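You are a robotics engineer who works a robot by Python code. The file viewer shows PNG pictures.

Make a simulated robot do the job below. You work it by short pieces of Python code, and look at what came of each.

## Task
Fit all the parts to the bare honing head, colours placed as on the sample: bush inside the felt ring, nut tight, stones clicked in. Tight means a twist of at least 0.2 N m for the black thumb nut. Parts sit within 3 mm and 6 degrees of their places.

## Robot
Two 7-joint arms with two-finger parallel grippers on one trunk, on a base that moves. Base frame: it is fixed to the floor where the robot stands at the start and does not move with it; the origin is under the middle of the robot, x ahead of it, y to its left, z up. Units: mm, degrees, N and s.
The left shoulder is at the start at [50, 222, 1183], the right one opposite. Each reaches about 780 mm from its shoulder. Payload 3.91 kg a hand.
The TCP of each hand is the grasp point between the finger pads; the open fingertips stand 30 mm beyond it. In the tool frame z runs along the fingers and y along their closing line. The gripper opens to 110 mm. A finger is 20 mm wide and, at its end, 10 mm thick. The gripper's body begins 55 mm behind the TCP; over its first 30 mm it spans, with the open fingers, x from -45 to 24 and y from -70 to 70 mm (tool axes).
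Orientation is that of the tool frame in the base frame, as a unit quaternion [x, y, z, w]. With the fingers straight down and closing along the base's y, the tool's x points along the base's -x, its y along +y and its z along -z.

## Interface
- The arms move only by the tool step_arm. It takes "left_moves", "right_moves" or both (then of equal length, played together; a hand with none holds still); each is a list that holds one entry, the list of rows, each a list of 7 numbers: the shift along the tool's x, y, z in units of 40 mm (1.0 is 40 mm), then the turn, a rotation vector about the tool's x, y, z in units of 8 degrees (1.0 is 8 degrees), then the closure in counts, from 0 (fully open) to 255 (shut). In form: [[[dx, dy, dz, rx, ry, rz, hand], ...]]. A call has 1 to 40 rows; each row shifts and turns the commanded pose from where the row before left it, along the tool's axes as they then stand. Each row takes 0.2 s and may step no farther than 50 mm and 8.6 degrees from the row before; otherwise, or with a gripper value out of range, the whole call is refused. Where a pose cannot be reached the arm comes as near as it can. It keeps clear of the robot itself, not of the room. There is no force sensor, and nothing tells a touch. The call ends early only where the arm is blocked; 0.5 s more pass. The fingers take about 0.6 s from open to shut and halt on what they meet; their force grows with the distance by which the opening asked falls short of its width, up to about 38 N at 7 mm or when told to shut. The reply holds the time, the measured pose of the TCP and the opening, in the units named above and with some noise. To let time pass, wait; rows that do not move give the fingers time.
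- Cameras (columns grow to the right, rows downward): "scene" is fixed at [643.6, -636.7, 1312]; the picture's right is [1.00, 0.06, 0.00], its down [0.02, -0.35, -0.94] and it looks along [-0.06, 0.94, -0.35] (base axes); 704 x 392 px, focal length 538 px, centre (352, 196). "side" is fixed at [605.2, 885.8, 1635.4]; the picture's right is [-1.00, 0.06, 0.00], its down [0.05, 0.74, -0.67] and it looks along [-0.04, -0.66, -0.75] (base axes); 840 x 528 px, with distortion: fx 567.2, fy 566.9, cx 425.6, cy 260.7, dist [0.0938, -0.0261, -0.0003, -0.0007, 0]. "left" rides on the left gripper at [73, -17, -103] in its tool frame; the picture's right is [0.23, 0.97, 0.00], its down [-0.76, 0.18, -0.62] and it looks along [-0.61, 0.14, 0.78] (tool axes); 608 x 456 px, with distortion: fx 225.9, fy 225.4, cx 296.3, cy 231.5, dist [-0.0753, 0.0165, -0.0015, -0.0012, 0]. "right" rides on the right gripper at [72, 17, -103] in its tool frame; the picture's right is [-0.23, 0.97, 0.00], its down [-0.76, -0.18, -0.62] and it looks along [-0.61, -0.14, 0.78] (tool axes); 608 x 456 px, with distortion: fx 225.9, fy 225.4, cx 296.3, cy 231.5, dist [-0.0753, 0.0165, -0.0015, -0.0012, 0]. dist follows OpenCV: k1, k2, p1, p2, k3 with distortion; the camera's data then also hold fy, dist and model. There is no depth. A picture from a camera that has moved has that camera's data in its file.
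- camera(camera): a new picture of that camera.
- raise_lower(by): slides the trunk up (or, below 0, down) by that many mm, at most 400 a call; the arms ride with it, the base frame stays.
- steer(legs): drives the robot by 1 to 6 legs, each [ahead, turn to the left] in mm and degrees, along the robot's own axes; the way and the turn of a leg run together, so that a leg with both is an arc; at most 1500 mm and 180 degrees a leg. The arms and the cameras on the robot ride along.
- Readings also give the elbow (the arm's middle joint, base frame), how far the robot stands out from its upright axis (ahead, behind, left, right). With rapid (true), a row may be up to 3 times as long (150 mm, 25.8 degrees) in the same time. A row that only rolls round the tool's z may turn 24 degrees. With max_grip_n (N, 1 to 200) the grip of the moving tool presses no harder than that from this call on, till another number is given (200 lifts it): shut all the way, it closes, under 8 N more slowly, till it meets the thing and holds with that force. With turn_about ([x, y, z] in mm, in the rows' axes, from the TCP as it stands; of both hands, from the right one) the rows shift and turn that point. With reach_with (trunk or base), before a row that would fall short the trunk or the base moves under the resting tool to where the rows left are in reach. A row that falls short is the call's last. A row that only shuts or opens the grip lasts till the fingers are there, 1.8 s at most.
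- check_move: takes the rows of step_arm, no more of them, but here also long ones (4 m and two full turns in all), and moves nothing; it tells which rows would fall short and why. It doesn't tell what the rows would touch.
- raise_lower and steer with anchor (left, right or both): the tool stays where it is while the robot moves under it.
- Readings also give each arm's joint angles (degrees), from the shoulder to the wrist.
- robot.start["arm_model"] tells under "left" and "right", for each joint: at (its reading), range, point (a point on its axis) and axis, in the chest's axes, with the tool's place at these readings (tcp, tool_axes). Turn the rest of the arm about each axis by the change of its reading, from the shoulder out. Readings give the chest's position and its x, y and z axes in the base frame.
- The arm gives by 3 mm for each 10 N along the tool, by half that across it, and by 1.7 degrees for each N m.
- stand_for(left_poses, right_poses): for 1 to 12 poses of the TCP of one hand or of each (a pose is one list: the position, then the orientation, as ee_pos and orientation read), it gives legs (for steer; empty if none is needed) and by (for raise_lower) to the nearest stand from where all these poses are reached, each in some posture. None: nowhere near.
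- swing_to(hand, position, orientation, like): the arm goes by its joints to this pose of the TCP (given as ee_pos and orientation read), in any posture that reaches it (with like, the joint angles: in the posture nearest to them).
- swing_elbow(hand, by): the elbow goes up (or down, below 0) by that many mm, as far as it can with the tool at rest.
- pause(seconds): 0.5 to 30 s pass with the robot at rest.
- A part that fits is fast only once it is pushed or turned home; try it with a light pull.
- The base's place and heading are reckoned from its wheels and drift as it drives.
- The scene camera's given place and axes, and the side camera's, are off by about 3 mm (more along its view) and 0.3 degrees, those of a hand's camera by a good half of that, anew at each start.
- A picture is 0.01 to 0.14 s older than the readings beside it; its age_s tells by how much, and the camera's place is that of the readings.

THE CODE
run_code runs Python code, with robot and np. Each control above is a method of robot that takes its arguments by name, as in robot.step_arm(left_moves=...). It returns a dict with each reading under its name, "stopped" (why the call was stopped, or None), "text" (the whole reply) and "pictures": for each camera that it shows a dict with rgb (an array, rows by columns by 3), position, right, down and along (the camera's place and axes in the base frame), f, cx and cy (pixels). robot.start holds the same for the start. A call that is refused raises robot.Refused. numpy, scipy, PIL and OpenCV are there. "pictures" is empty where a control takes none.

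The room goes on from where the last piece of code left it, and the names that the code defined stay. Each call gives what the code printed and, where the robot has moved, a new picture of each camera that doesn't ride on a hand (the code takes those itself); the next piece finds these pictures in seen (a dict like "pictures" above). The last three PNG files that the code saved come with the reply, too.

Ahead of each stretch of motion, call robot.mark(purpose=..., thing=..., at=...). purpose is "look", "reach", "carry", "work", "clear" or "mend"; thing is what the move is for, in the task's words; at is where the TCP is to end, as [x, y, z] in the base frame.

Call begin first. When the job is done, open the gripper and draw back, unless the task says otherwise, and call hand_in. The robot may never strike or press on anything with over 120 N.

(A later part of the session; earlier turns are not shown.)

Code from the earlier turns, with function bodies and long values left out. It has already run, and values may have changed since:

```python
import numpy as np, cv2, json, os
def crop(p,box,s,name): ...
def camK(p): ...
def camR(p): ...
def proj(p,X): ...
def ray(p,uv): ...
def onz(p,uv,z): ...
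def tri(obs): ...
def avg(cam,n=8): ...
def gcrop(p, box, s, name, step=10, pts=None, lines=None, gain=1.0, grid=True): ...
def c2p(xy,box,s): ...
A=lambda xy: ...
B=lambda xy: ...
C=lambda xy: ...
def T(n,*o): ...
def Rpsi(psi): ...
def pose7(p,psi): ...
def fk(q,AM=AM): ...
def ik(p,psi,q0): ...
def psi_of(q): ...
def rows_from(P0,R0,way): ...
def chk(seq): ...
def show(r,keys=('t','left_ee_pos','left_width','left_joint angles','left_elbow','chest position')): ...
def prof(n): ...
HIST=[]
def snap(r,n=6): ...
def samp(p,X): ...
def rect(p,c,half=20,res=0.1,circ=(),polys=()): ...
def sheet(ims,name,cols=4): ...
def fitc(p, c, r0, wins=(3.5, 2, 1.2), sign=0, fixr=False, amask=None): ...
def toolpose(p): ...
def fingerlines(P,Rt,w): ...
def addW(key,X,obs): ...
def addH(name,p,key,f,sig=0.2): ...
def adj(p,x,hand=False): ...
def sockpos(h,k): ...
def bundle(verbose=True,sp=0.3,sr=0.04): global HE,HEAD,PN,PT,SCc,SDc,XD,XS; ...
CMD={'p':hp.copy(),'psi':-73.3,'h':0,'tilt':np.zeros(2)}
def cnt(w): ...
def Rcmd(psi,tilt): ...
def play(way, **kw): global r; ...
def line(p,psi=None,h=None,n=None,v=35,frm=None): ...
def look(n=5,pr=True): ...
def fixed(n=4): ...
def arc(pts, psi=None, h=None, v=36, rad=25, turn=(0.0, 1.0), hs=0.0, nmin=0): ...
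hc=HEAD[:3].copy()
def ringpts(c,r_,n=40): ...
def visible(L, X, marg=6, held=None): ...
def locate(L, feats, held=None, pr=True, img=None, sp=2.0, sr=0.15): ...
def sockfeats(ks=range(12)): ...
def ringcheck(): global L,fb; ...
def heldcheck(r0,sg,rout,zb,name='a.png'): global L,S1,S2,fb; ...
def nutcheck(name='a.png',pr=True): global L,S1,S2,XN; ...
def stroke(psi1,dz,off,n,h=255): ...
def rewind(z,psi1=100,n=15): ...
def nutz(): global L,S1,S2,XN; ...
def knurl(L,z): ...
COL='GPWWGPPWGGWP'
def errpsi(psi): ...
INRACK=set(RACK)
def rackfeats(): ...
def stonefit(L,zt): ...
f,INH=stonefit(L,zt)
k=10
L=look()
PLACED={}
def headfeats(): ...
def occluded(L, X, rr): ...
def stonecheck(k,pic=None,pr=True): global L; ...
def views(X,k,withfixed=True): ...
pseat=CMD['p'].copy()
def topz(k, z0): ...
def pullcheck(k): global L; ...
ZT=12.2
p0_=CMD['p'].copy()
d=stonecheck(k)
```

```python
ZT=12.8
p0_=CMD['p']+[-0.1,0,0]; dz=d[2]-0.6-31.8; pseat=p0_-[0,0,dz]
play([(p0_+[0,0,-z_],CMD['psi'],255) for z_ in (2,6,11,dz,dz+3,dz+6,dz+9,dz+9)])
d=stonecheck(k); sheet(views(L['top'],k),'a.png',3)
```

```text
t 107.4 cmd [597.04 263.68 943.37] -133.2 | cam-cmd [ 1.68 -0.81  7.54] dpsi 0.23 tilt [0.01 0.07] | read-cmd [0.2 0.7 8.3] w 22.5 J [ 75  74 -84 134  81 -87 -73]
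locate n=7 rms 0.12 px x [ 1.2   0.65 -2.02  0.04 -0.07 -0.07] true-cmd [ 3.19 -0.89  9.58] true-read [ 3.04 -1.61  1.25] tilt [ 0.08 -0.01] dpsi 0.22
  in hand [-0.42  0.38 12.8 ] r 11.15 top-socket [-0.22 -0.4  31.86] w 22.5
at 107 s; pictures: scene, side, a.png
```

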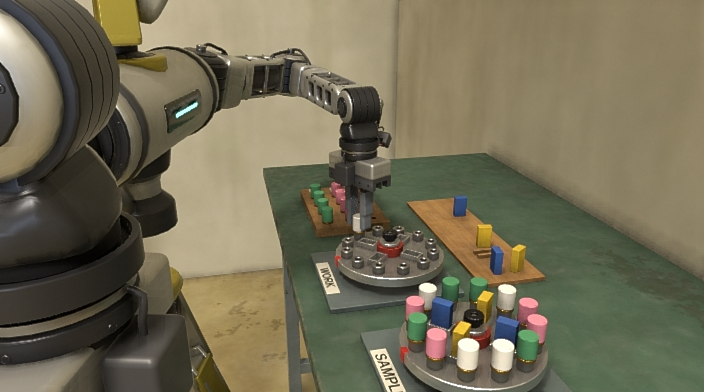

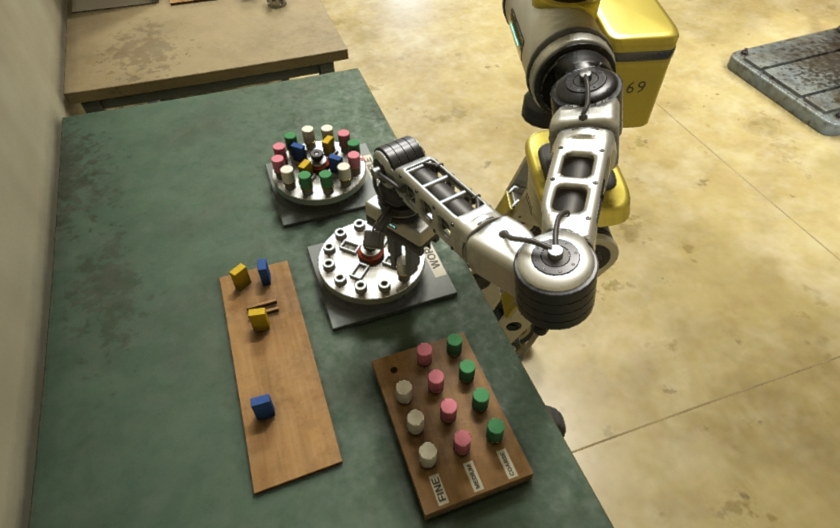

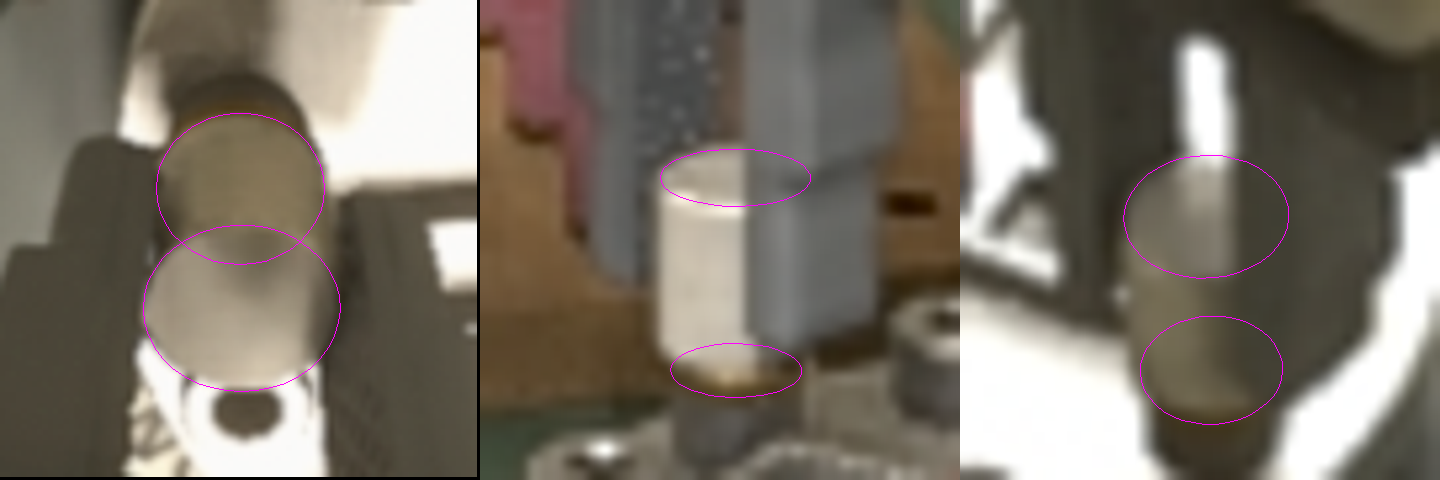

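```python
robot.mark(purpose='work',thing='white stone',at=(pseat+[0,0,4]).tolist())
play([(pseat+[0,0,z_],CMD['psi'],255) for z_ in (-4.5,-0.7)])
play([(pseat+[0,0,z_],CMD['psi'],255) for z_ in (-0.7,-0.7,-0.7,-0.7,0.5,1.8,3,4)],max_grip_n=2)
hz=pullcheck(k); sheet(views(sockpos(HEAD,k)+[0,0,31.8],k),'a.png',3)
```

```text
t 110.2 cmd [597.04 263.68 956.37] -133.2 | cam-cmd [ 0.93 -0.38 -0.73] dpsi 0.32 tilt [-0.13 -0.05] | read-cmd [ 0.2 -0.5 -0.8] w 23.3 J [ 76  74 -84 134  82 -87 -73]
locate n=8 rms 0.11 px x [ 2.14 -0.54 -0.84  0.   -0.03 -0.01] true-cmd [ 3.31 -0.66 -0.42] true-read [ 3.15 -0.17  0.36] tilt [-0.1  -0.07] dpsi 0.33
  after pull: top-socket 32.60 r 11.15; in hand z 15.06 (was 12.80) w 23.3
at 110 s; pictures: scene, side, a.png
```

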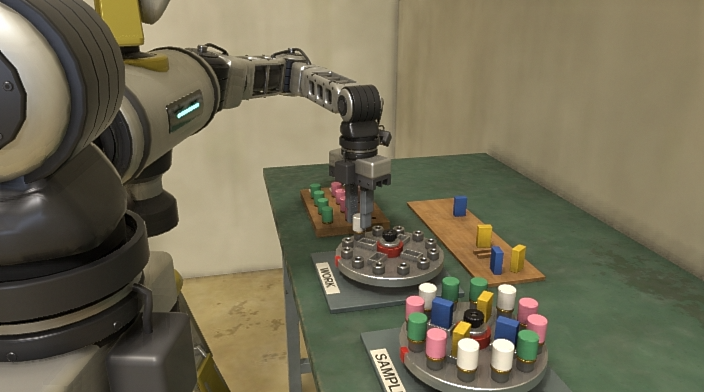

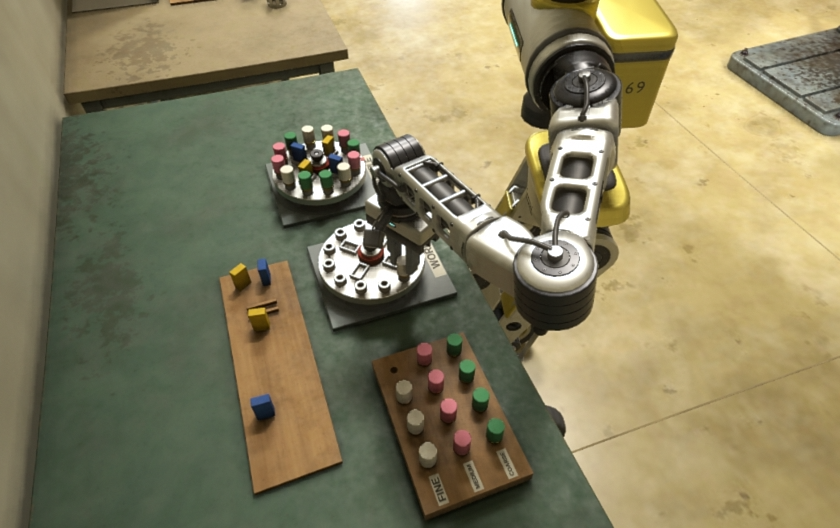

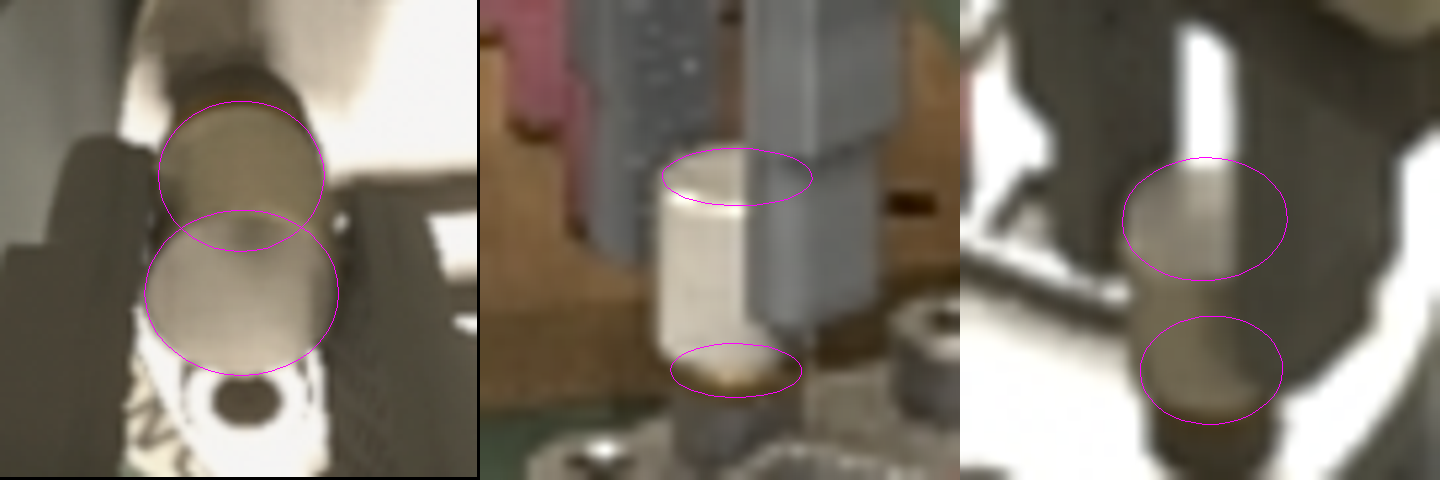

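```python
CN={'G':'green stone','P':'pink stone','W':'white stone'}
PLACED[10]=sockpos(HEAD,10)+[0,0,31.9]
ERRR=np.array([1.9,-1.4,0.2]); ERRH=np.array([2.6,-1.2,0.5])
def soft(W,d=(3.0,0.6)):
    # ease the end of a path that ends going straight down
    p,s,h=W[-1]; last=W[-2][0][2]-p[2]
    return W[:-1]+[(p+[0,0,x],s,h) for x in d if x<last*0.7]+[W[-1]]
def release(thing,w=30):
    robot.mark(purpose='clear',thing=thing,at=(CMD['p']+[0,0,25]).tolist())
    play([(CMD['p'],CMD['psi'],cnt(w))],max_grip_n=200)
HOLES={}
def rackfeats(): return [(k,PT[k],11.6,0) for k in sorted(INRACK)]+[(('H',k),X,HR,1) for k,X in HOLES.items()]
HR=5.5
def rack_occl(L,X,rr):
    o=L['c']['position']
    for n_ in INRACK:
        if PT[n_][2]<=X[2]+2: continue
        for t in np.linspace(0,1,8):
            z=X[2]+t*(PT[n_][2]-X[2]); q=X+(o-X)*(z-X[2])/(o[2]-X[2])
            if np.linalg.norm(q[:2]-PT[n_][:2])<13+rr: return True
    return False
def pick(name,psi):
    global L,ZT,INH,ERRR
    robot.mark(purpose='reach',thing=CN[name[0]],at=[*PT[name][:2],911])
    tg_=PT[name]+[0,0,38]-ERRR-errpsi(psi)
    play(soft(arc([[*CMD['p'][:2],990],[tg_[0],tg_[1],984],tg_],psi=psi,h=cnt(36),rad=14,turn=(0.15,0.85),hs=0.15)))
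    L=look(n=4); locate(L,[f_ for f_ in rackfeats() if not rack_occl(L,f_[1],f_[2])])
    f=fitc(L['cc'],PT[name],11.6,wins=(3.5,2,1.2)); print('  stone vs model',(f[0]-PT[name]).round(2),'r %.2f'%f[1])
    dd=f[0]+[0,0,10.3]-L['Pt']-Rpsi(psi).apply([0,0.25,0])
    assert np.linalg.norm(dd[:2])<4 and abs(f[1]-11.6)<0.6 and abs(dd[2]+27.7)<3
    ERRR=0.5*ERRR+0.5*(L['Pt']-CMD['p']-errpsi(psi)); X0=f[0]; Lh=L
    tgt=CMD['p']+dd
    play(line(tgt,n=3,h=cnt(32))+[(tgt,psi,255)],max_grip_n=200)
    INRACK.discard(name)
    L=look(n=4); F=[f_ for f_ in rackfeats() if not rack_occl(L,f_[1],f_[2]) and visible(L,f_[1],f_[2]+1.5,(12,10,42))]
    z1=Lh['Pt'][2]+dd[2]-PT[name][2]
    if len(F)>=3:
        locate(L,F,held=(12,10,42)); z2=L['Pt'][2]-PT[name][2]
    else:
        L['cc']=L['c']; L['Pt']=L['P']; L['Rtt']=L['Rt']; L['psit']=L['psi']; z2=z1
    ZT=0.5*(z1+z2) if len(F)<5 else 0.25*z1+0.75*z2
    f,INH=stonefit(L,ZT); print('  gripped: w',L['w'],'z',round(z1,2),round(z2,2),'in hand',INH.round(2),'r %.2f'%f[1])
    assert 21.5<L['w']<23.8
    return Lh
def segdist(p,a,b):
    t=np.clip((p-a)@(b-a)/((b-a)@(b-a)),0,1); return np.linalg.norm(p-(a+t*(b-a)))
def carry(k,hov=48.5):
    global ERRH
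    psi=CMD['psi']; s=sockpos(HEAD,k)
    robot.mark(purpose='carry',thing=CN[COL[k]],at=(s+[0,0,42]).tolist())
    tg_=s+[0,0,hov+ZT]-Rpsi(psi).apply(INH*[1,1,0])-ERRH-errpsi(psi)
    near=[p for p in list(PLACED.values())+[np.r_[hc[:2],933]] if segdist(p[:2],CMD['p'][:2],tg_[:2])<36]
    za=1008 if near else 988
    play(soft(arc([[*CMD['p'][:2],za-4],[tg_[0],tg_[1],za],tg_],rad=14)))
    d=stonecheck(k); print('  feats',len(L['obs']))
    ERRH=0.5*ERRH+0.5*(L['Pt']-CMD['p']-errpsi(psi))
    return d
release('white stone')
Lh=pick('G0',-133.2)
k=4; d=carry(k)
sheet(views(L['top'],k),'a.png',3)
gcrop(Lh,(0,0,608,300),2.4,'b.png',step=50)
gcrop(L,(0,0,608,300),2.4,'c.png',step=50,pts=[o[2] for o in L['obs']])
```

```text
t 112.9 cmd [524.64 396.8  938.01] -133.2 | cam-cmd [ 0.58 -1.79  1.08] dpsi -0.01 tilt [-0.01 -0.17] | read-cmd [-0.3 -0.1 -0. ] w 36.4 J [  75  107  -91  135   83  -76 -105]
locate n=4 rms 0.24 px x [ 1.56 -1.49 -0.49 -0.04  0.11  0.15] true-cmd [ 2.48 -1.1   0.48] true-read [ 2.81 -1.    0.49] tilt [-0.14 -0.04] dpsi 0.04
  stone vs model [0.18 0.55 0.  ] r 11.55
t 114.4 cmd [524.47 397.65 910.03] -133.2 | cam-cmd [-0.34 -2.34  0.67] dpsi 0.04 tilt [-0.09 -0.04] | read-cmd [ 1.5 -1.1  0.9] w 22.3 J [  72  105  -94  133   78  -71 -104]
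locate n=4 rms 0.29 px x [ 3.09 -1.74 -1.39 -0.02  0.18  0.06] true-cmd [ 3.11 -1.73  0.65] true-read [ 1.58 -0.58 -0.22] tilt [-0.23  0.07] dpsi -0.03
  gripped: w 22.3 z 10.3 10.47 in hand [-0.93  0.06 10.39] r 10.95
t 117.3 cmd [708.38 160.49 966.67] -133.2 | cam-cmd [ 1.48 -0.33  0.77] dpsi 0.07 tilt [-0.03 -0.11] | read-cmd [ 1.4 -0.9  1.5] w 22.3 J [ 82  43 -85 108  85 -91 -69]
locate n=9 rms 0.14 px x [ 2.17  0.5  -0.85 -0.19  0.09 -0.27] true-cmd [ 3.46 -0.91  1.49] true-read [ 2.04 -0.02 -0.03] tilt [0.16 0.01] dpsi -0.20
  in hand [-0.91  0.16 10.38] r 10.94 top-socket [ 0.56 -0.19 49.49] w 22.3
  feats 9
at 117 s; pictures: scene, side, a.png, b.png, c.png
```

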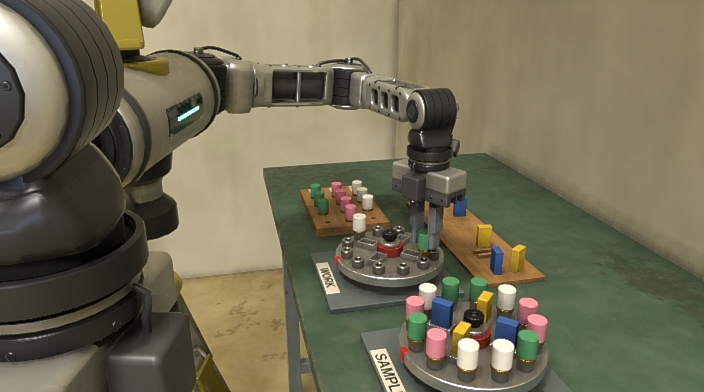

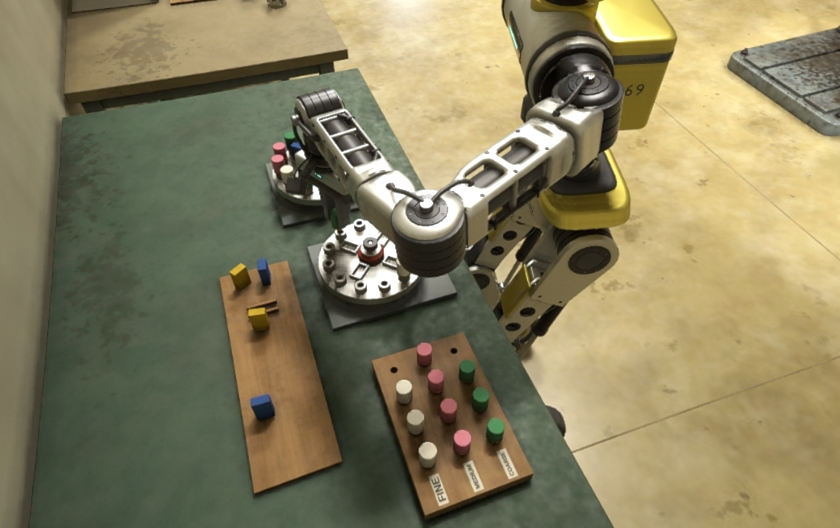

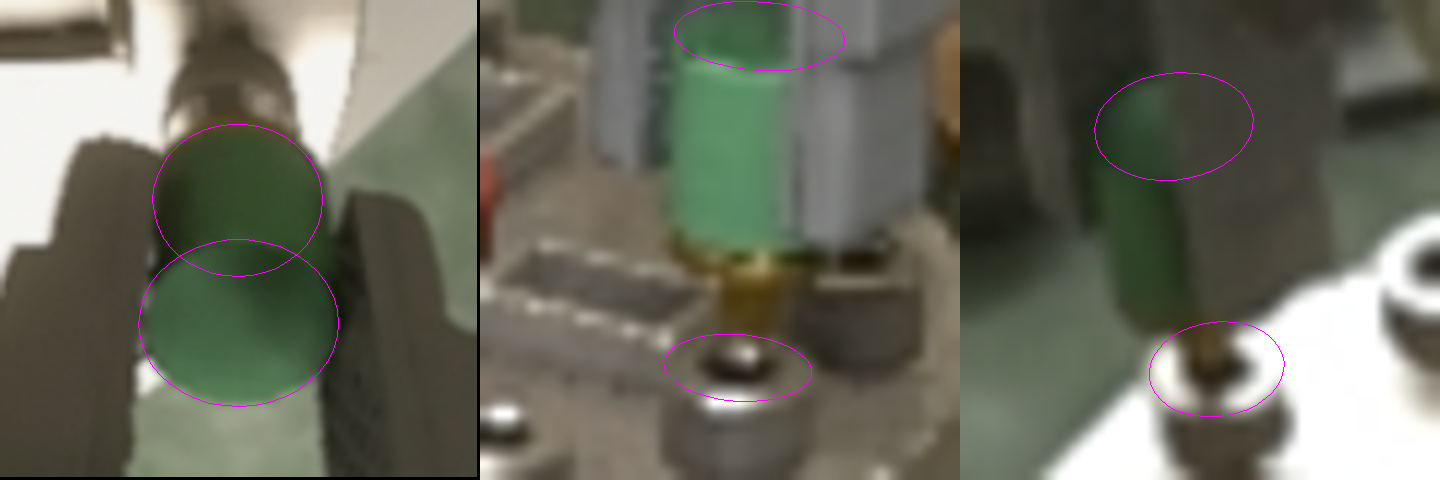

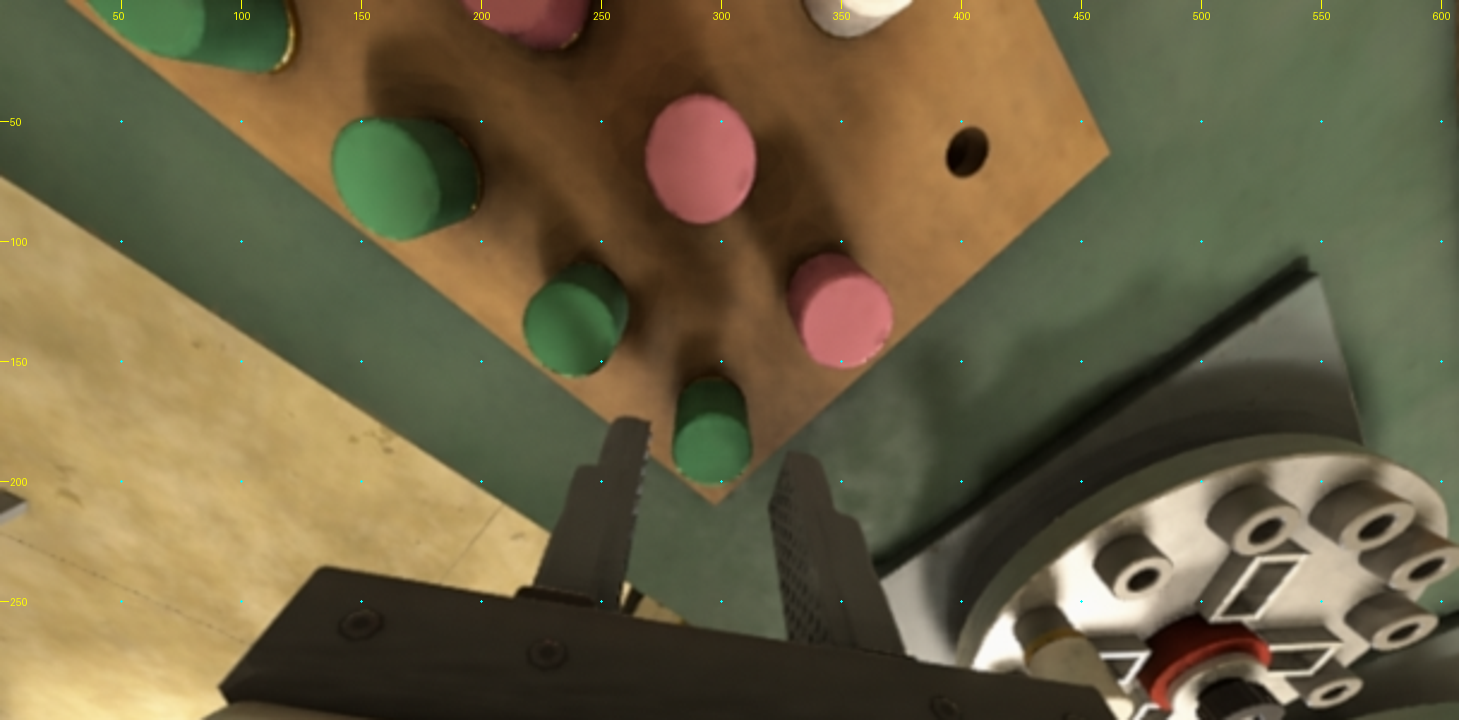

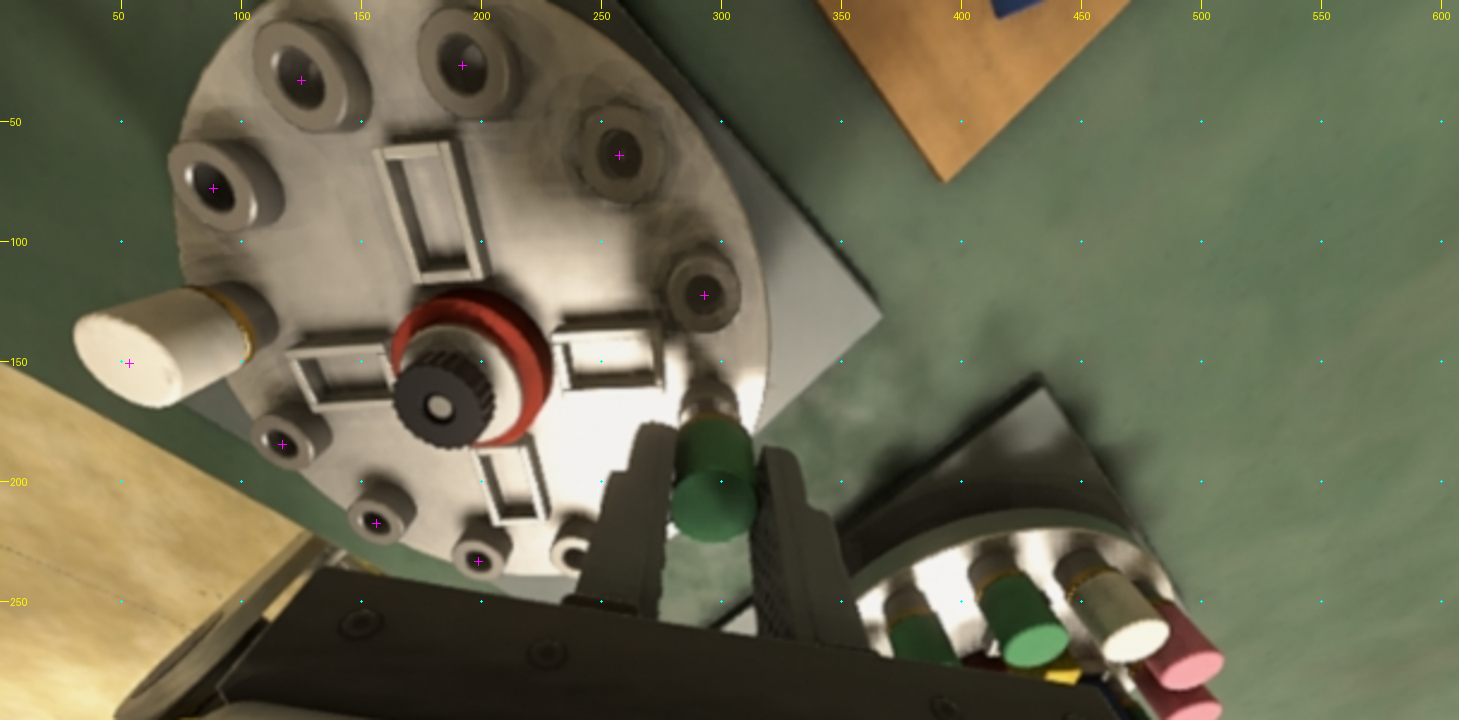

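```python
def scene_top(k):
    S=avg('scene',3)
    for kk in ('position','right','down','along'): S[kk]=SCc[kk]
    return S
def seat(k,d,gain=1.0):
    global ZT,pseat
    psi=CMD['psi']; thing=CN[COL[k]]
    e0=(L['Pt']-CMD['p'])[2]
    p0_=CMD['p']+[-gain*d[0],-gain*d[1],0]; dz=d[2]-31.8; pseat=p0_-[0,0,dz]
    play([(p0_+[0,0,-z_],psi,255) for z_ in (1.2,3.5,7,dz-5)])
    d=stonecheck(k,pr=False); give=(L['Pt']-CMD['p'])[2]-e0; print('  entered: give %.2f'%give)
    if give>2.2 or np.linalg.norm(d[:2])>1.3 or np.linalg.norm(L['ih'][:2]-INH[:2])>1.2: print('NOT IN'); return False,views(L['top'],k)
    robot.mark(purpose='work',thing=thing,at=(pseat).tolist())
    pseat=CMD['p']+[-0.5*d[0],-0.5*d[1],31.8-d[2]]
    return press(k)
def press(k,depth=9):
    psi=CMD['psi']
    play([(pseat+[0,0,z_],psi,255) for z_ in (1,-3,-6.5,-depth,-depth)])
    d=stonecheck(k,pr=False); print('  pressed: give %.2f'%((L['Pt']-CMD['p'])[2]-0.6))
    z0,_=topz(k,HEAD[2]+32); z0-=HEAD[2]
    v1=views(sockpos(HEAD,k)+[0,0,31.8],k)
    play([(pseat+[0,0,z_],psi,255) for z_ in (-4.5,-0.7)])
    play([(pseat+[0,0,z_],psi,255) for z_ in (-0.7,-0.7,-0.7,0.6,2,3.5,4.8)],max_grip_n=2)
    hz=pullcheck(k); print('  height pressed %.2f pulled %.2f'%(z0,hz))
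    v2=views(sockpos(HEAD,k)+[0,0,31.8],k)
    ok=(hz-z0<1.2) and d[2]<33
    if ok: PLACED[k]=sockpos(HEAD,k)+[0,0,31.9]
    print('HOLDS' if ok else 'FREED'); return ok,v1+v2
ok,V=seat(k,d); sheet(V,'a.png',3)
for nm,h_ in (('W0',Lh),):
    for z in (867,868,869): print(z,fitc(h_['cc'],[*PT[nm][:2],z],5.3,sign=1),PT[nm])
```

```text
in hand [-0.91  0.19 10.38] r 10.92 top-socket [-0.52  0.12 35.67] w 22.3
  entered: give -1.13
  in hand [-0.9   0.15 10.38] r 10.93 top-socket [-0.61 -0.28 32.37] w 22.3
  pressed: give 9.33
t 122.1 cmd [708.08 160.63 954.91] -133.2 | cam-cmd [ 1.06 -0.83 -0.74] dpsi 0.12 tilt [-0.19 -0.13] | read-cmd [ 1.4 -0.5 -0.7] w 23.5 J [ 81  43 -86 108  83 -90 -69]
locate n=7 rms 0.13 px x [ 1.66 -0.   -1.33 -0.08  0.02 -0.19] true-cmd [ 2.96 -0.8   0.19] true-read [ 1.54 -0.27  0.9 ] tilt [-0.06 -0.11] dpsi -0.04
  after pull: top-socket 32.97 r 10.87; in hand z 13.84 (was 10.38) w 23.5
  height pressed 33.19 pulled 32.97
HOLDS
867 (array([622.34352525, 424.42962817, 867.        ]), np.float64(5.650200673462231), 0.0017846694701767413, 60) [622.07576765 424.58701925 900.25838059]
868 (array([622.01223477, 424.63285148, 868.        ]), np.float64(5.614901297237749), 0.001785267658711158, 60) [622.07576765 424.58701925 900.25838059]
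869 (array([621.68107943, 424.83853157, 869.        ]), np.float64(5.584781523094962), 0.0017686059411946783, 60) [622.07576765 424.58701925 900.25838059]
at 122 s; pictures: scene, side, a.png
```

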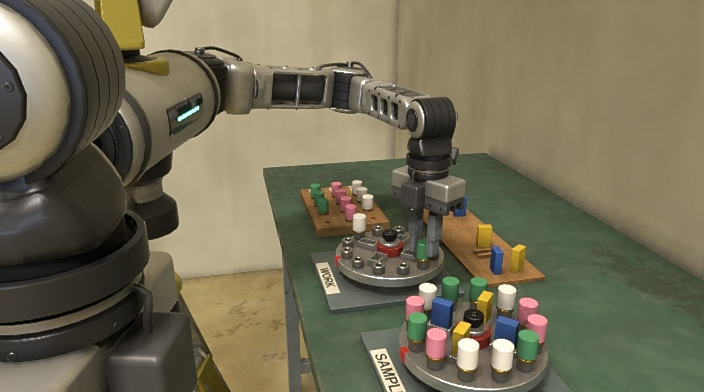

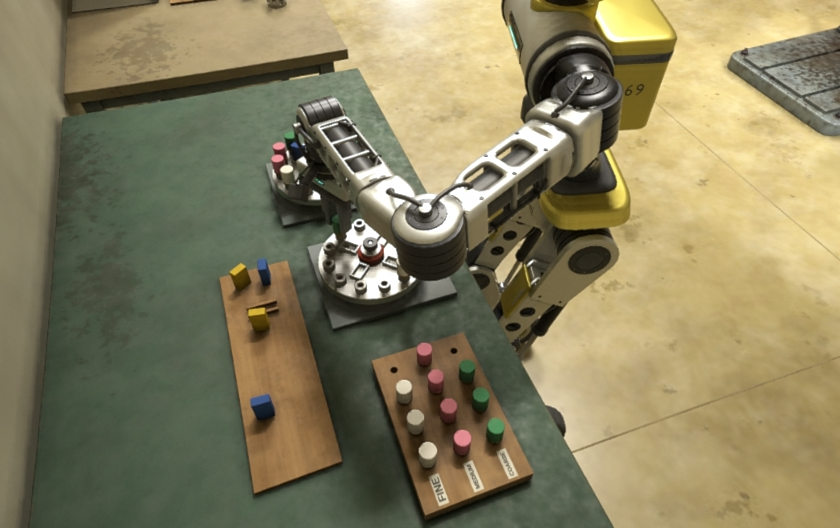

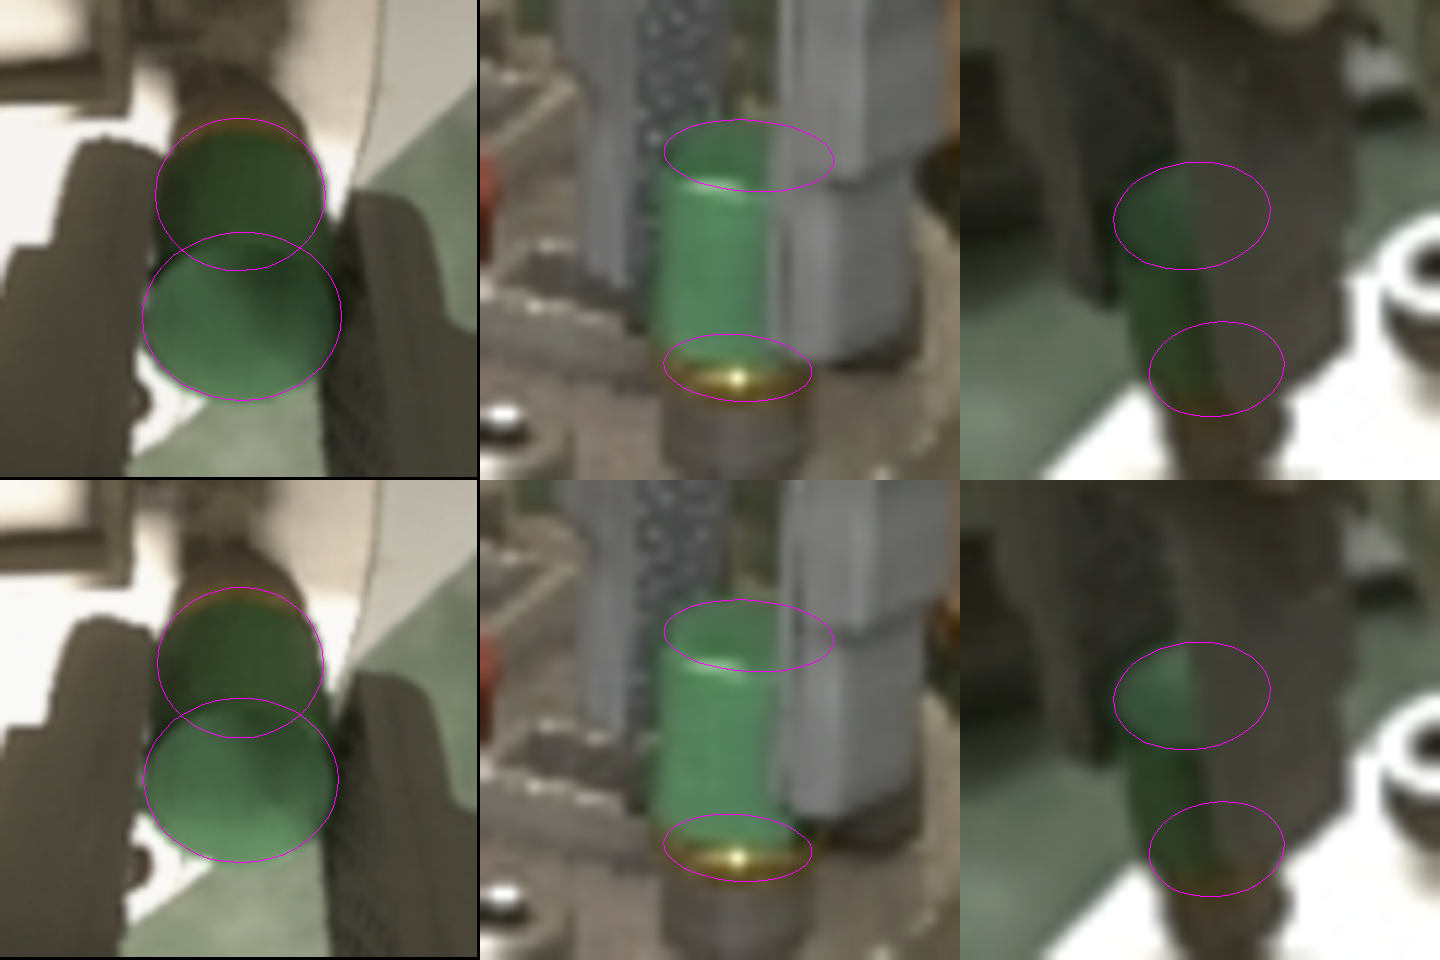

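```python
HR=5.6
for nm in ('W0','G0'): HOLES[nm]=np.r_[PT[nm][:2],867.8]
ERRH=np.array([2.6,-1.25,0.4])
def cycle(name,k,psi):
    global ERRH
    assert COL[k]==name[0] and k not in PLACED
    release(CN[COL[LASTK[0]]])
    Lh=pick(name,psi); HOLES[name]=np.r_[PT[name][:2],867.8]
    E0=ERRH.copy(); d=carry(k); ERRH=E0; Lc=L; LASTK[0]=k
    now=L['Pt']-CMD['p']-errpsi(psi)
    d=d+Rpsi(psi).apply([0.4,0,0])+0.5*(E0-now)
    print('  correction',(-d[:2]).round(2))
    if len(L['obs'])<3 or np.linalg.norm(d[:2])>2.5 or abs(d[2]-48.5)>2.5: print('CHECK'); return False,views(L['top'],k),Lc
    n0=len(HIST); ok,V=seat(k,d)
    h=HIST[n0]; e=h['Pt']-h['cmd']['p']-errpsi(psi); print('  err at entry',e.round(2))
    if ok: ERRH=0.5*ERRH+0.5*e
    return ok,V,Lc
LASTK=[4]
ok,V,Lc=cycle('P0',5,-103.2); sheet(V,'a.png',3)
```

```text
t 125.5 cmd [572.32 411.   937.91] -103.2 | cam-cmd [-0.23 -0.65 -0.9 ] dpsi -0.02 tilt [-0.14  0.14] | read-cmd [-0.4 -0.5 -0.3] w 35.5 J [ 73  99 -86 125  84 -78 -76]
locate n=6 rms 0.12 px x [ 2.67  1.08 -0.31 -0.16  0.06  0.02] true-cmd [ 2.31 -1.02 -0.19] true-read [ 2.73 -0.52  0.12] tilt [-0.2  0.3] dpsi -0.04
  stone vs model [-0.04  0.02  0.  ] r 11.52
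t 126.9 cmd [571.85 411.22 910.74] -103.2 | cam-cmd [-0.05 -1.96  1.01] dpsi -0.13 tilt [-0.11  0.04] | read-cmd [ 0.2 -2.  -0.3] w 22.5 J [ 70  97 -89 124  81 -73 -76]
locate n=5 rms 0.23 px x [ 1.4   0.51  1.8  -0.58 -0.19  0.  ] true-cmd [ 1.76 -2.44 -0.84] true-read [ 1.51 -0.42 -0.5 ] tilt [0.04 0.62] dpsi -0.01
  gripped: w 22.5 z 10.3 9.65 in hand [0.96 0.13 9.82] r 11.07
t 129.4 cmd [726.23 193.29 966.2 ] -103.2 | cam-cmd [ 0.87 -2.46 -0.18] dpsi -0.04 tilt [-0.01  0.13] | read-cmd [-1.  -1.3 -1.4] w 22.5 J [ 81  46 -83 104  84 -92 -46]
locate n=8 rms 0.21 px x [ 0.4   0.44 -1.74 -0.21 -0.13 -0.26] true-cmd [ 1.59 -1.34  1.19] true-read [ 2.62 -0.05  2.59] tilt [0.26 0.35] dpsi -0.16
  in hand [0.86 0.12 9.82] r 11.15 top-socket [-1.13 -0.72 49.29] w 22.5
  feats 8
  correction [ 0.47 -0.01]
  in hand [0.86 0.09 9.82] r 11.13 top-socket [ 0.04 -0.53 36.75] w 22.5
  entered: give -0.44
  in hand [0.83 0.07 9.82] r 11.13 top-socket [-0.28 -0.32 33.14] w 22.5
  pressed: give 10.48
t 134.5 cmd [726.67 193.54 953.96] -103.2 | cam-cmd [ 0.91 -1.18 -1.54] dpsi -0.14 tilt [-0.11 -0.02] | read-cmd [ 1.  -0.8 -1.5] w 23.7 J [ 81  46 -85 104  83 -90 -46]
locate n=6 rms 0.15 px x [ 0.99  0.83 -0.87 -0.31 -0.1  -0.29] true-cmd [ 2.15 -0.74 -0.74] true-read [1.13 0.11 0.72] tilt [0.15 0.29] dpsi -0.31
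  after pull: top-socket 33.66 r 11.15; in hand z 11.27 (was 9.81) w 23.7
  height pressed 33.65 pulled 33.66
FREED
  err at entry [ 2.21 -1.75  0.75]
at 135 s; pictures: scene, side, a.png
```

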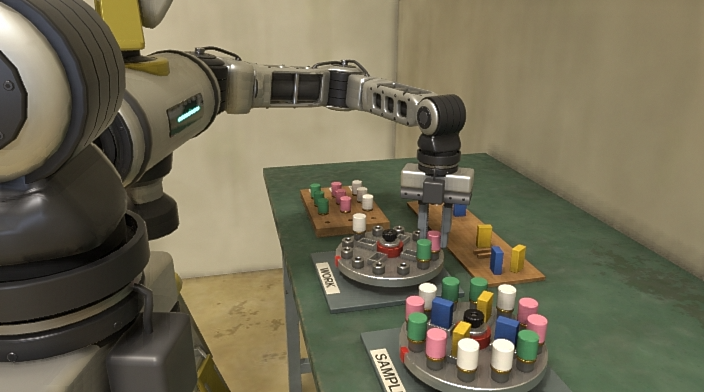

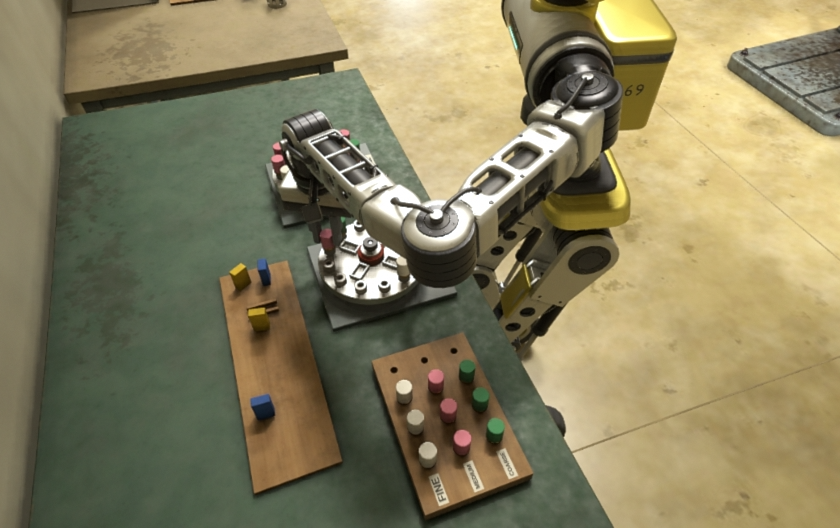

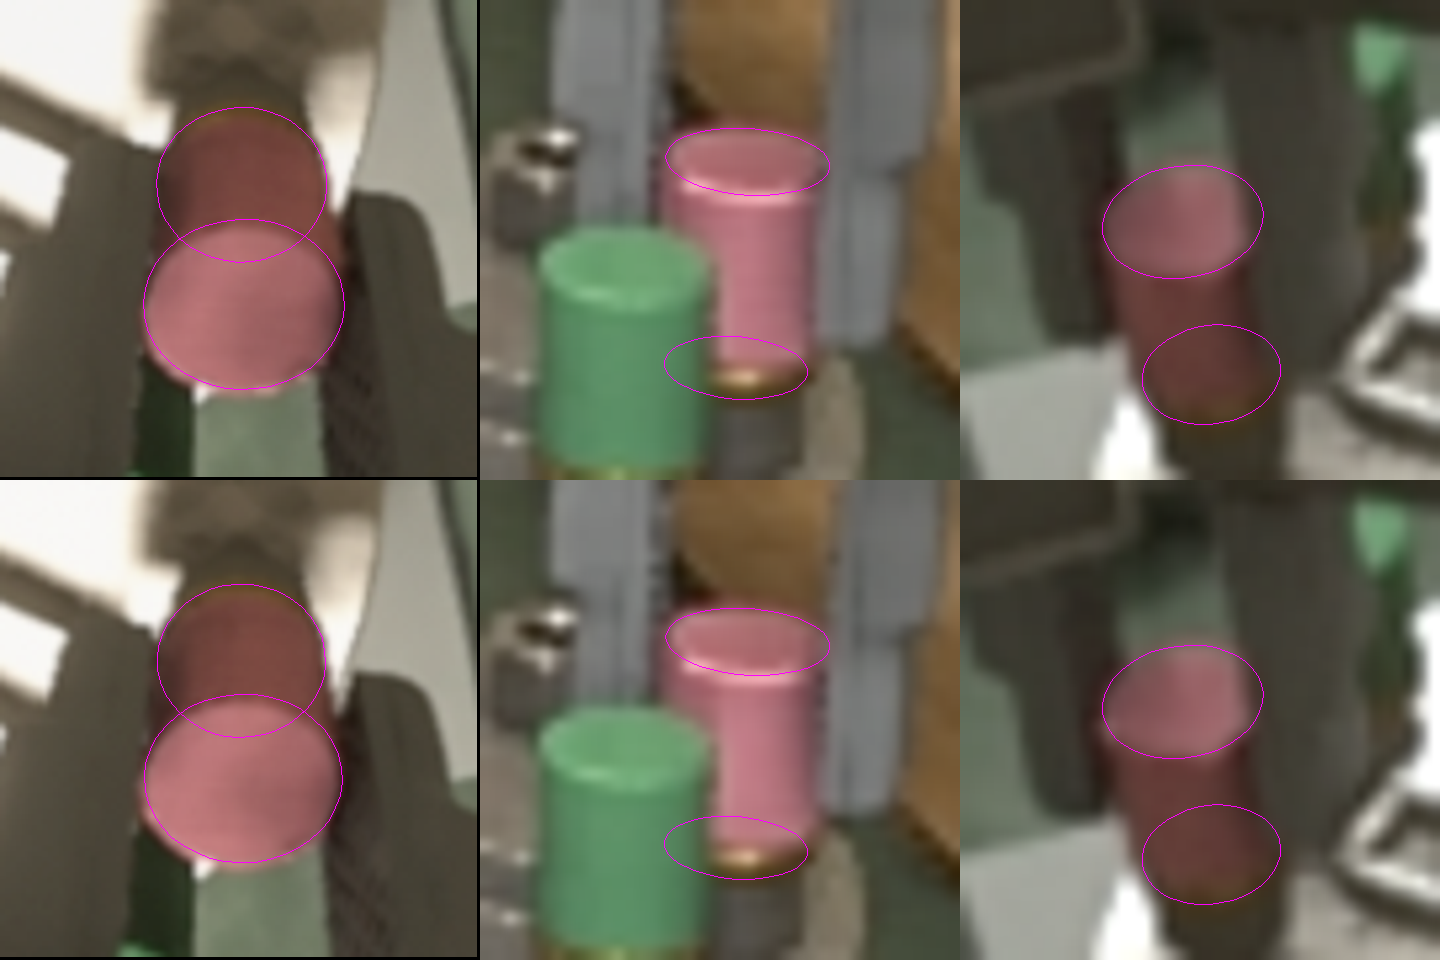

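```python
PLACED[5]=sockpos(HEAD,5)+[0,0,31.9]
_loc=locate
def locate(L,feats,held=None,pr=True,img=None,sp=2.0,sr=0.08): return _loc(L,feats,held,pr,img,sp,sr)
def press(k,depth=9):
    global pseat
    psi=CMD['psi']
    play([(pseat+[0,0,z_],psi,255) for z_ in (1,-3,-6.5,-depth,-depth)])
    d=stonecheck(k,pr=False); print('  pressed: give %.2f'%((L['Pt']-CMD['p'])[2]-0.5))
    pseat=np.r_[pseat[:2],L['Pt'][2]-0.5]
    z0,_=topz(k,HEAD[2]+32); z0-=HEAD[2]; zin=L['Pt'][2]-HEAD[2]-z0
    v1=views(sockpos(HEAD,k)+[0,0,31.8],k)
    play([(pseat+[0,0,z_],psi,255) for z_ in (-4.5,-1.2)])
    play([(pseat+[0,0,z_],psi,255) for z_ in (-1.2,-1.2,-1.2,0.3,1.8,3.2,4.5)],max_grip_n=2)
    hz=pullcheck(k); slid=L['Pt'][2]-HEAD[2]-hz-zin; print('  height pressed %.2f pulled %.2f, fingers slid %.2f'%(z0,hz,slid))
    v2=views(sockpos(HEAD,k)+[0,0,31.8],k)
    ok=(hz-z0<1.0) and d[2]<33.8 and slid>1.2
    if ok: PLACED[k]=sockpos(HEAD,k)+[0,0,31.9]
    print('HOLDS' if ok else 'DOUBT'); return ok,v1+v2
ERRH=np.array([2.45,-1.35,0.5])
ok,V,Lc=cycle('P1',11,-103.2); sheet(V,'a.png',3)
```

```text
t 138.8 cmd [557.95 458.66 938.17] -103.2 | cam-cmd [ 0.13 -1.25  0.22] dpsi -0.24 tilt [-0.09  0.01] | read-cmd [-0.1 -0.6  0.2] w 35.5 J [ 78 104 -92 120  86 -77 -88]
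locate n=7 rms 0.19 px x [ 1.84  0.1   0.26 -0.08 -0.    0.15] true-cmd [ 1.96 -1.36 -0.03] true-read [ 2.11 -0.8  -0.26] tilt [-0.18  0.09] dpsi -0.13
  stone vs model [-0.15  0.09  0.  ] r 11.45
t 140.4 cmd [557.81 459.21 910.57] -103.2 | cam-cmd [-0.26 -1.33 -0.01] dpsi -0.29 tilt [-0.02  0.11] | read-cmd [-0.2 -0.4 -2. ] w 22.4 J [ 76 103 -96 118  83 -71 -87]
locate n=5 rms 0.24 px x [ 2.12  0.65  0.38 -0.12 -0.02  0.19] true-cmd [ 1.88 -1.87 -0.06] true-read [ 2.09 -1.46  1.91] tilt [-0.13  0.23] dpsi -0.13
  gripped: w 22.4 z 10.3 10.27 in hand [ 0.14  0.12 10.28] r 11.11
t 143.1 cmd [579.22 228.76 966.57] -103.2 | cam-cmd [ 0.17 -1.85 -0.89] dpsi -0.15 tilt [-0.05  0.01] | read-cmd [-0.4 -0.9 -0.7] w 22.4 J [ 76  68 -82 139  83 -91 -33]
locate n=8 rms 0.15 px x [ 1.94  0.53 -1.71 -0.1  -0.04  0.05] true-cmd [ 2.19 -1.03  0.65] true-read [ 2.61 -0.17  1.32] tilt [-0.05  0.11] dpsi -0.08
  in hand [ 0.5   0.13 10.28] r 10.89 top-socket [-0.31  0.1  48.65] w 22.4
  feats 8
  correction [ 0.02 -0.62]
  in hand [ 0.25  0.14 10.28] r 11.05 top-socket [-0.45 -0.06 36.84] w 22.4
  entered: give -0.04
  in hand [ 0.27  0.2  10.28] r 11.06 top-socket [-0.22  0.1  33.1 ] w 22.4
  pressed: give 10.41
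t 148.1 cmd [579.46 228.17 955.67] -103.2 | cam-cmd [ 1.08 -2.43 -1.3 ] dpsi 0.15 tilt [-0.12  0.03] | read-cmd [ 0.9 -0.7 -1.2] w 23.7 J [ 74  68 -82 138  80 -90 -33]
locate n=7 rms 0.14 px x [ 1.1  -0.58 -2.73 -0.06 -0.03  0.06] true-cmd [ 2.25 -0.15  0.39] true-read [1.31 0.52 1.56] tilt [-0.13  0.09] dpsi 0.22
  after pull: top-socket 32.94 r 11.04; in hand z 14.82 (was 10.28) w 23.7
  height pressed 32.94 pulled 32.94, fingers slid 4.39
HOLDS
  err at entry [ 1.92 -0.91  0.61]
at 148 s; pictures: scene, side, a.png
```

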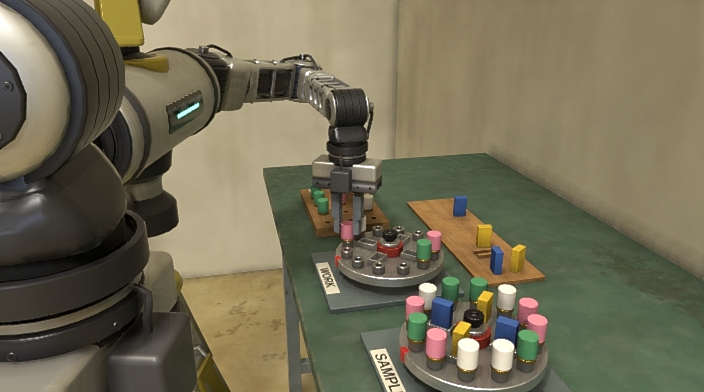

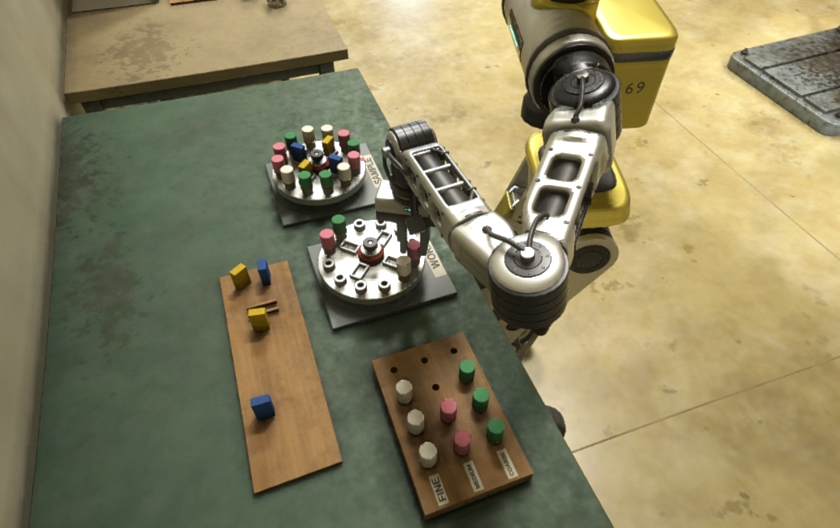

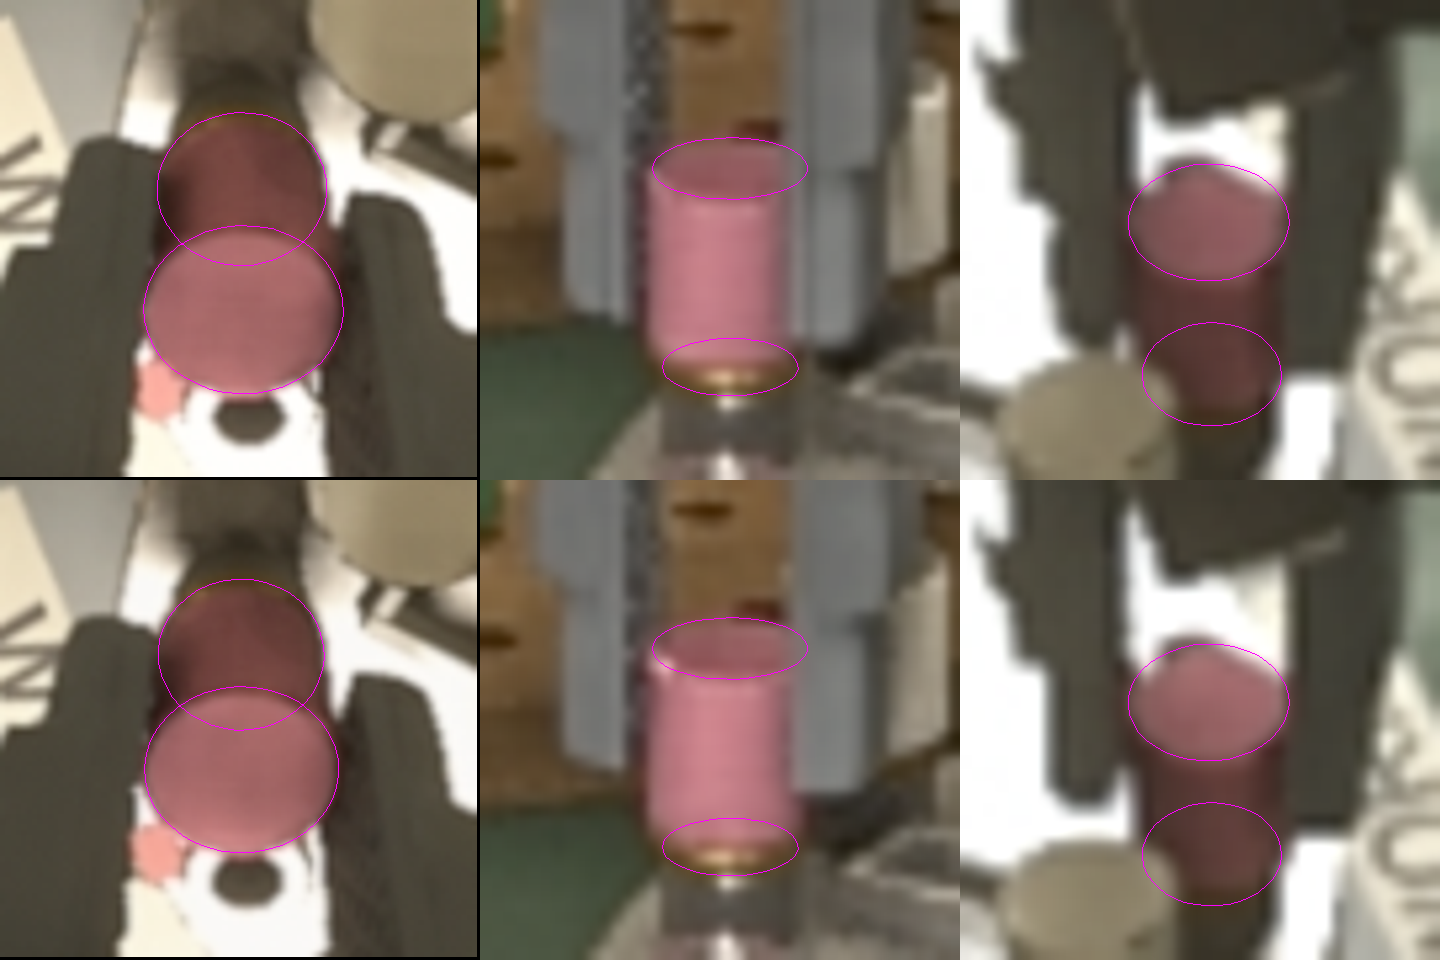

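```python
ok,V,Lc=cycle('G1',0,-73.2); sheet(V,'a.png',3)
```

```text
t 151.1 cmd [510.78 444.46 938.22] -73.2 | cam-cmd [ 0.2  -1.49  0.23] dpsi -0.12 tilt [-0.13  0.16] | read-cmd [-0.8 -1.6 -1.1] w 35.6 J [ 76 113 -93 129  84 -74 -57]
locate n=8 rms 0.22 px x [ 1.39  0.61  1.38 -0.08  0.03 -0.04] true-cmd [ 1.95 -1.85 -0.58] true-read [ 2.73 -0.29  0.53] tilt [-0.17  0.23] dpsi -0.16
  stone vs model [0.28 0.28 0.  ] r 11.50
t 152.6 cmd [510.64 445.36 911.12] -73.2 | cam-cmd [ 0.2  -1.92 -0.91] dpsi -0.16 tilt [-0.12  0.1 ] | read-cmd [-0.  -0.8 -0.9] w 22.4 J [ 74 111 -97 128  81 -69 -56]
locate n=5 rms 0.22 px x [ 1.21  2.14 -0.72 -0.3  -0.03  0.1 ] true-cmd [ 1.66 -1.89  0.6 ] true-read [ 1.7  -1.13  1.53] tilt [-0.3   0.33] dpsi -0.06
  gripped: w 22.4 z 10.3 11.49 in hand [-0.68  0.33 11.19] r 10.93
t 156.0 cmd [580.65 190.06 967.43] -73.2 | cam-cmd [ 0.9  -0.92  0.19] dpsi -0.07 tilt [-0.06  0.12] | read-cmd [0.7 0.3 0.5] w 22.4 J [ 75  59 -81 138  82 -93   5]
locate n=7 rms 0.27 px x [ 1.06  0.38 -0.51  0.04 -0.19 -0.07] true-cmd [ 2.23 -0.22  0.89] true-read [ 1.48 -0.56  0.42] tilt [0.13 0.19] dpsi -0.01
  in hand [-0.77  0.31 11.19] r 11.01 top-socket [ 0.24  0.28 48.84] w 22.4
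  feats 7
  correction [-0.02 -0.5 ]
  in hand [-0.84  0.27 11.19] r 11.11 top-socket [-0.   -0.35 37.04] w 22.4
  entered: give 0.07
  in hand [-0.87  0.34 11.19] r 11.11 top-socket [ 0.04 -0.45 32.27] w 22.4
  pressed: give 9.93
t 160.6 cmd [580.63 189.74 955.75] -73.2 | cam-cmd [ 1.44 -1.7   0.04] dpsi -0.08 tilt [-0.16  0.18] | read-cmd [-0.3 -0.9 -0.3] w 24.0 J [ 73  59 -82 138  79 -92   5]
locate n=6 rms 0.40 px x [ 1.05 -0.81 -0.73  0.07 -0.08 -0.07] true-cmd [ 2.03 -0.24  0.19] true-read [2.37 0.7  0.45] tilt [-0.04  0.18] dpsi -0.08
  after pull: top-socket 32.85 r 11.07; in hand z 14.80 (was 11.19) w 24.0
  height pressed 32.86 pulled 32.85, fingers slid 4.20
HOLDS
  err at entry [ 2.2  -0.87  0.96]
at 161 s; pictures: scene, side, a.png
```

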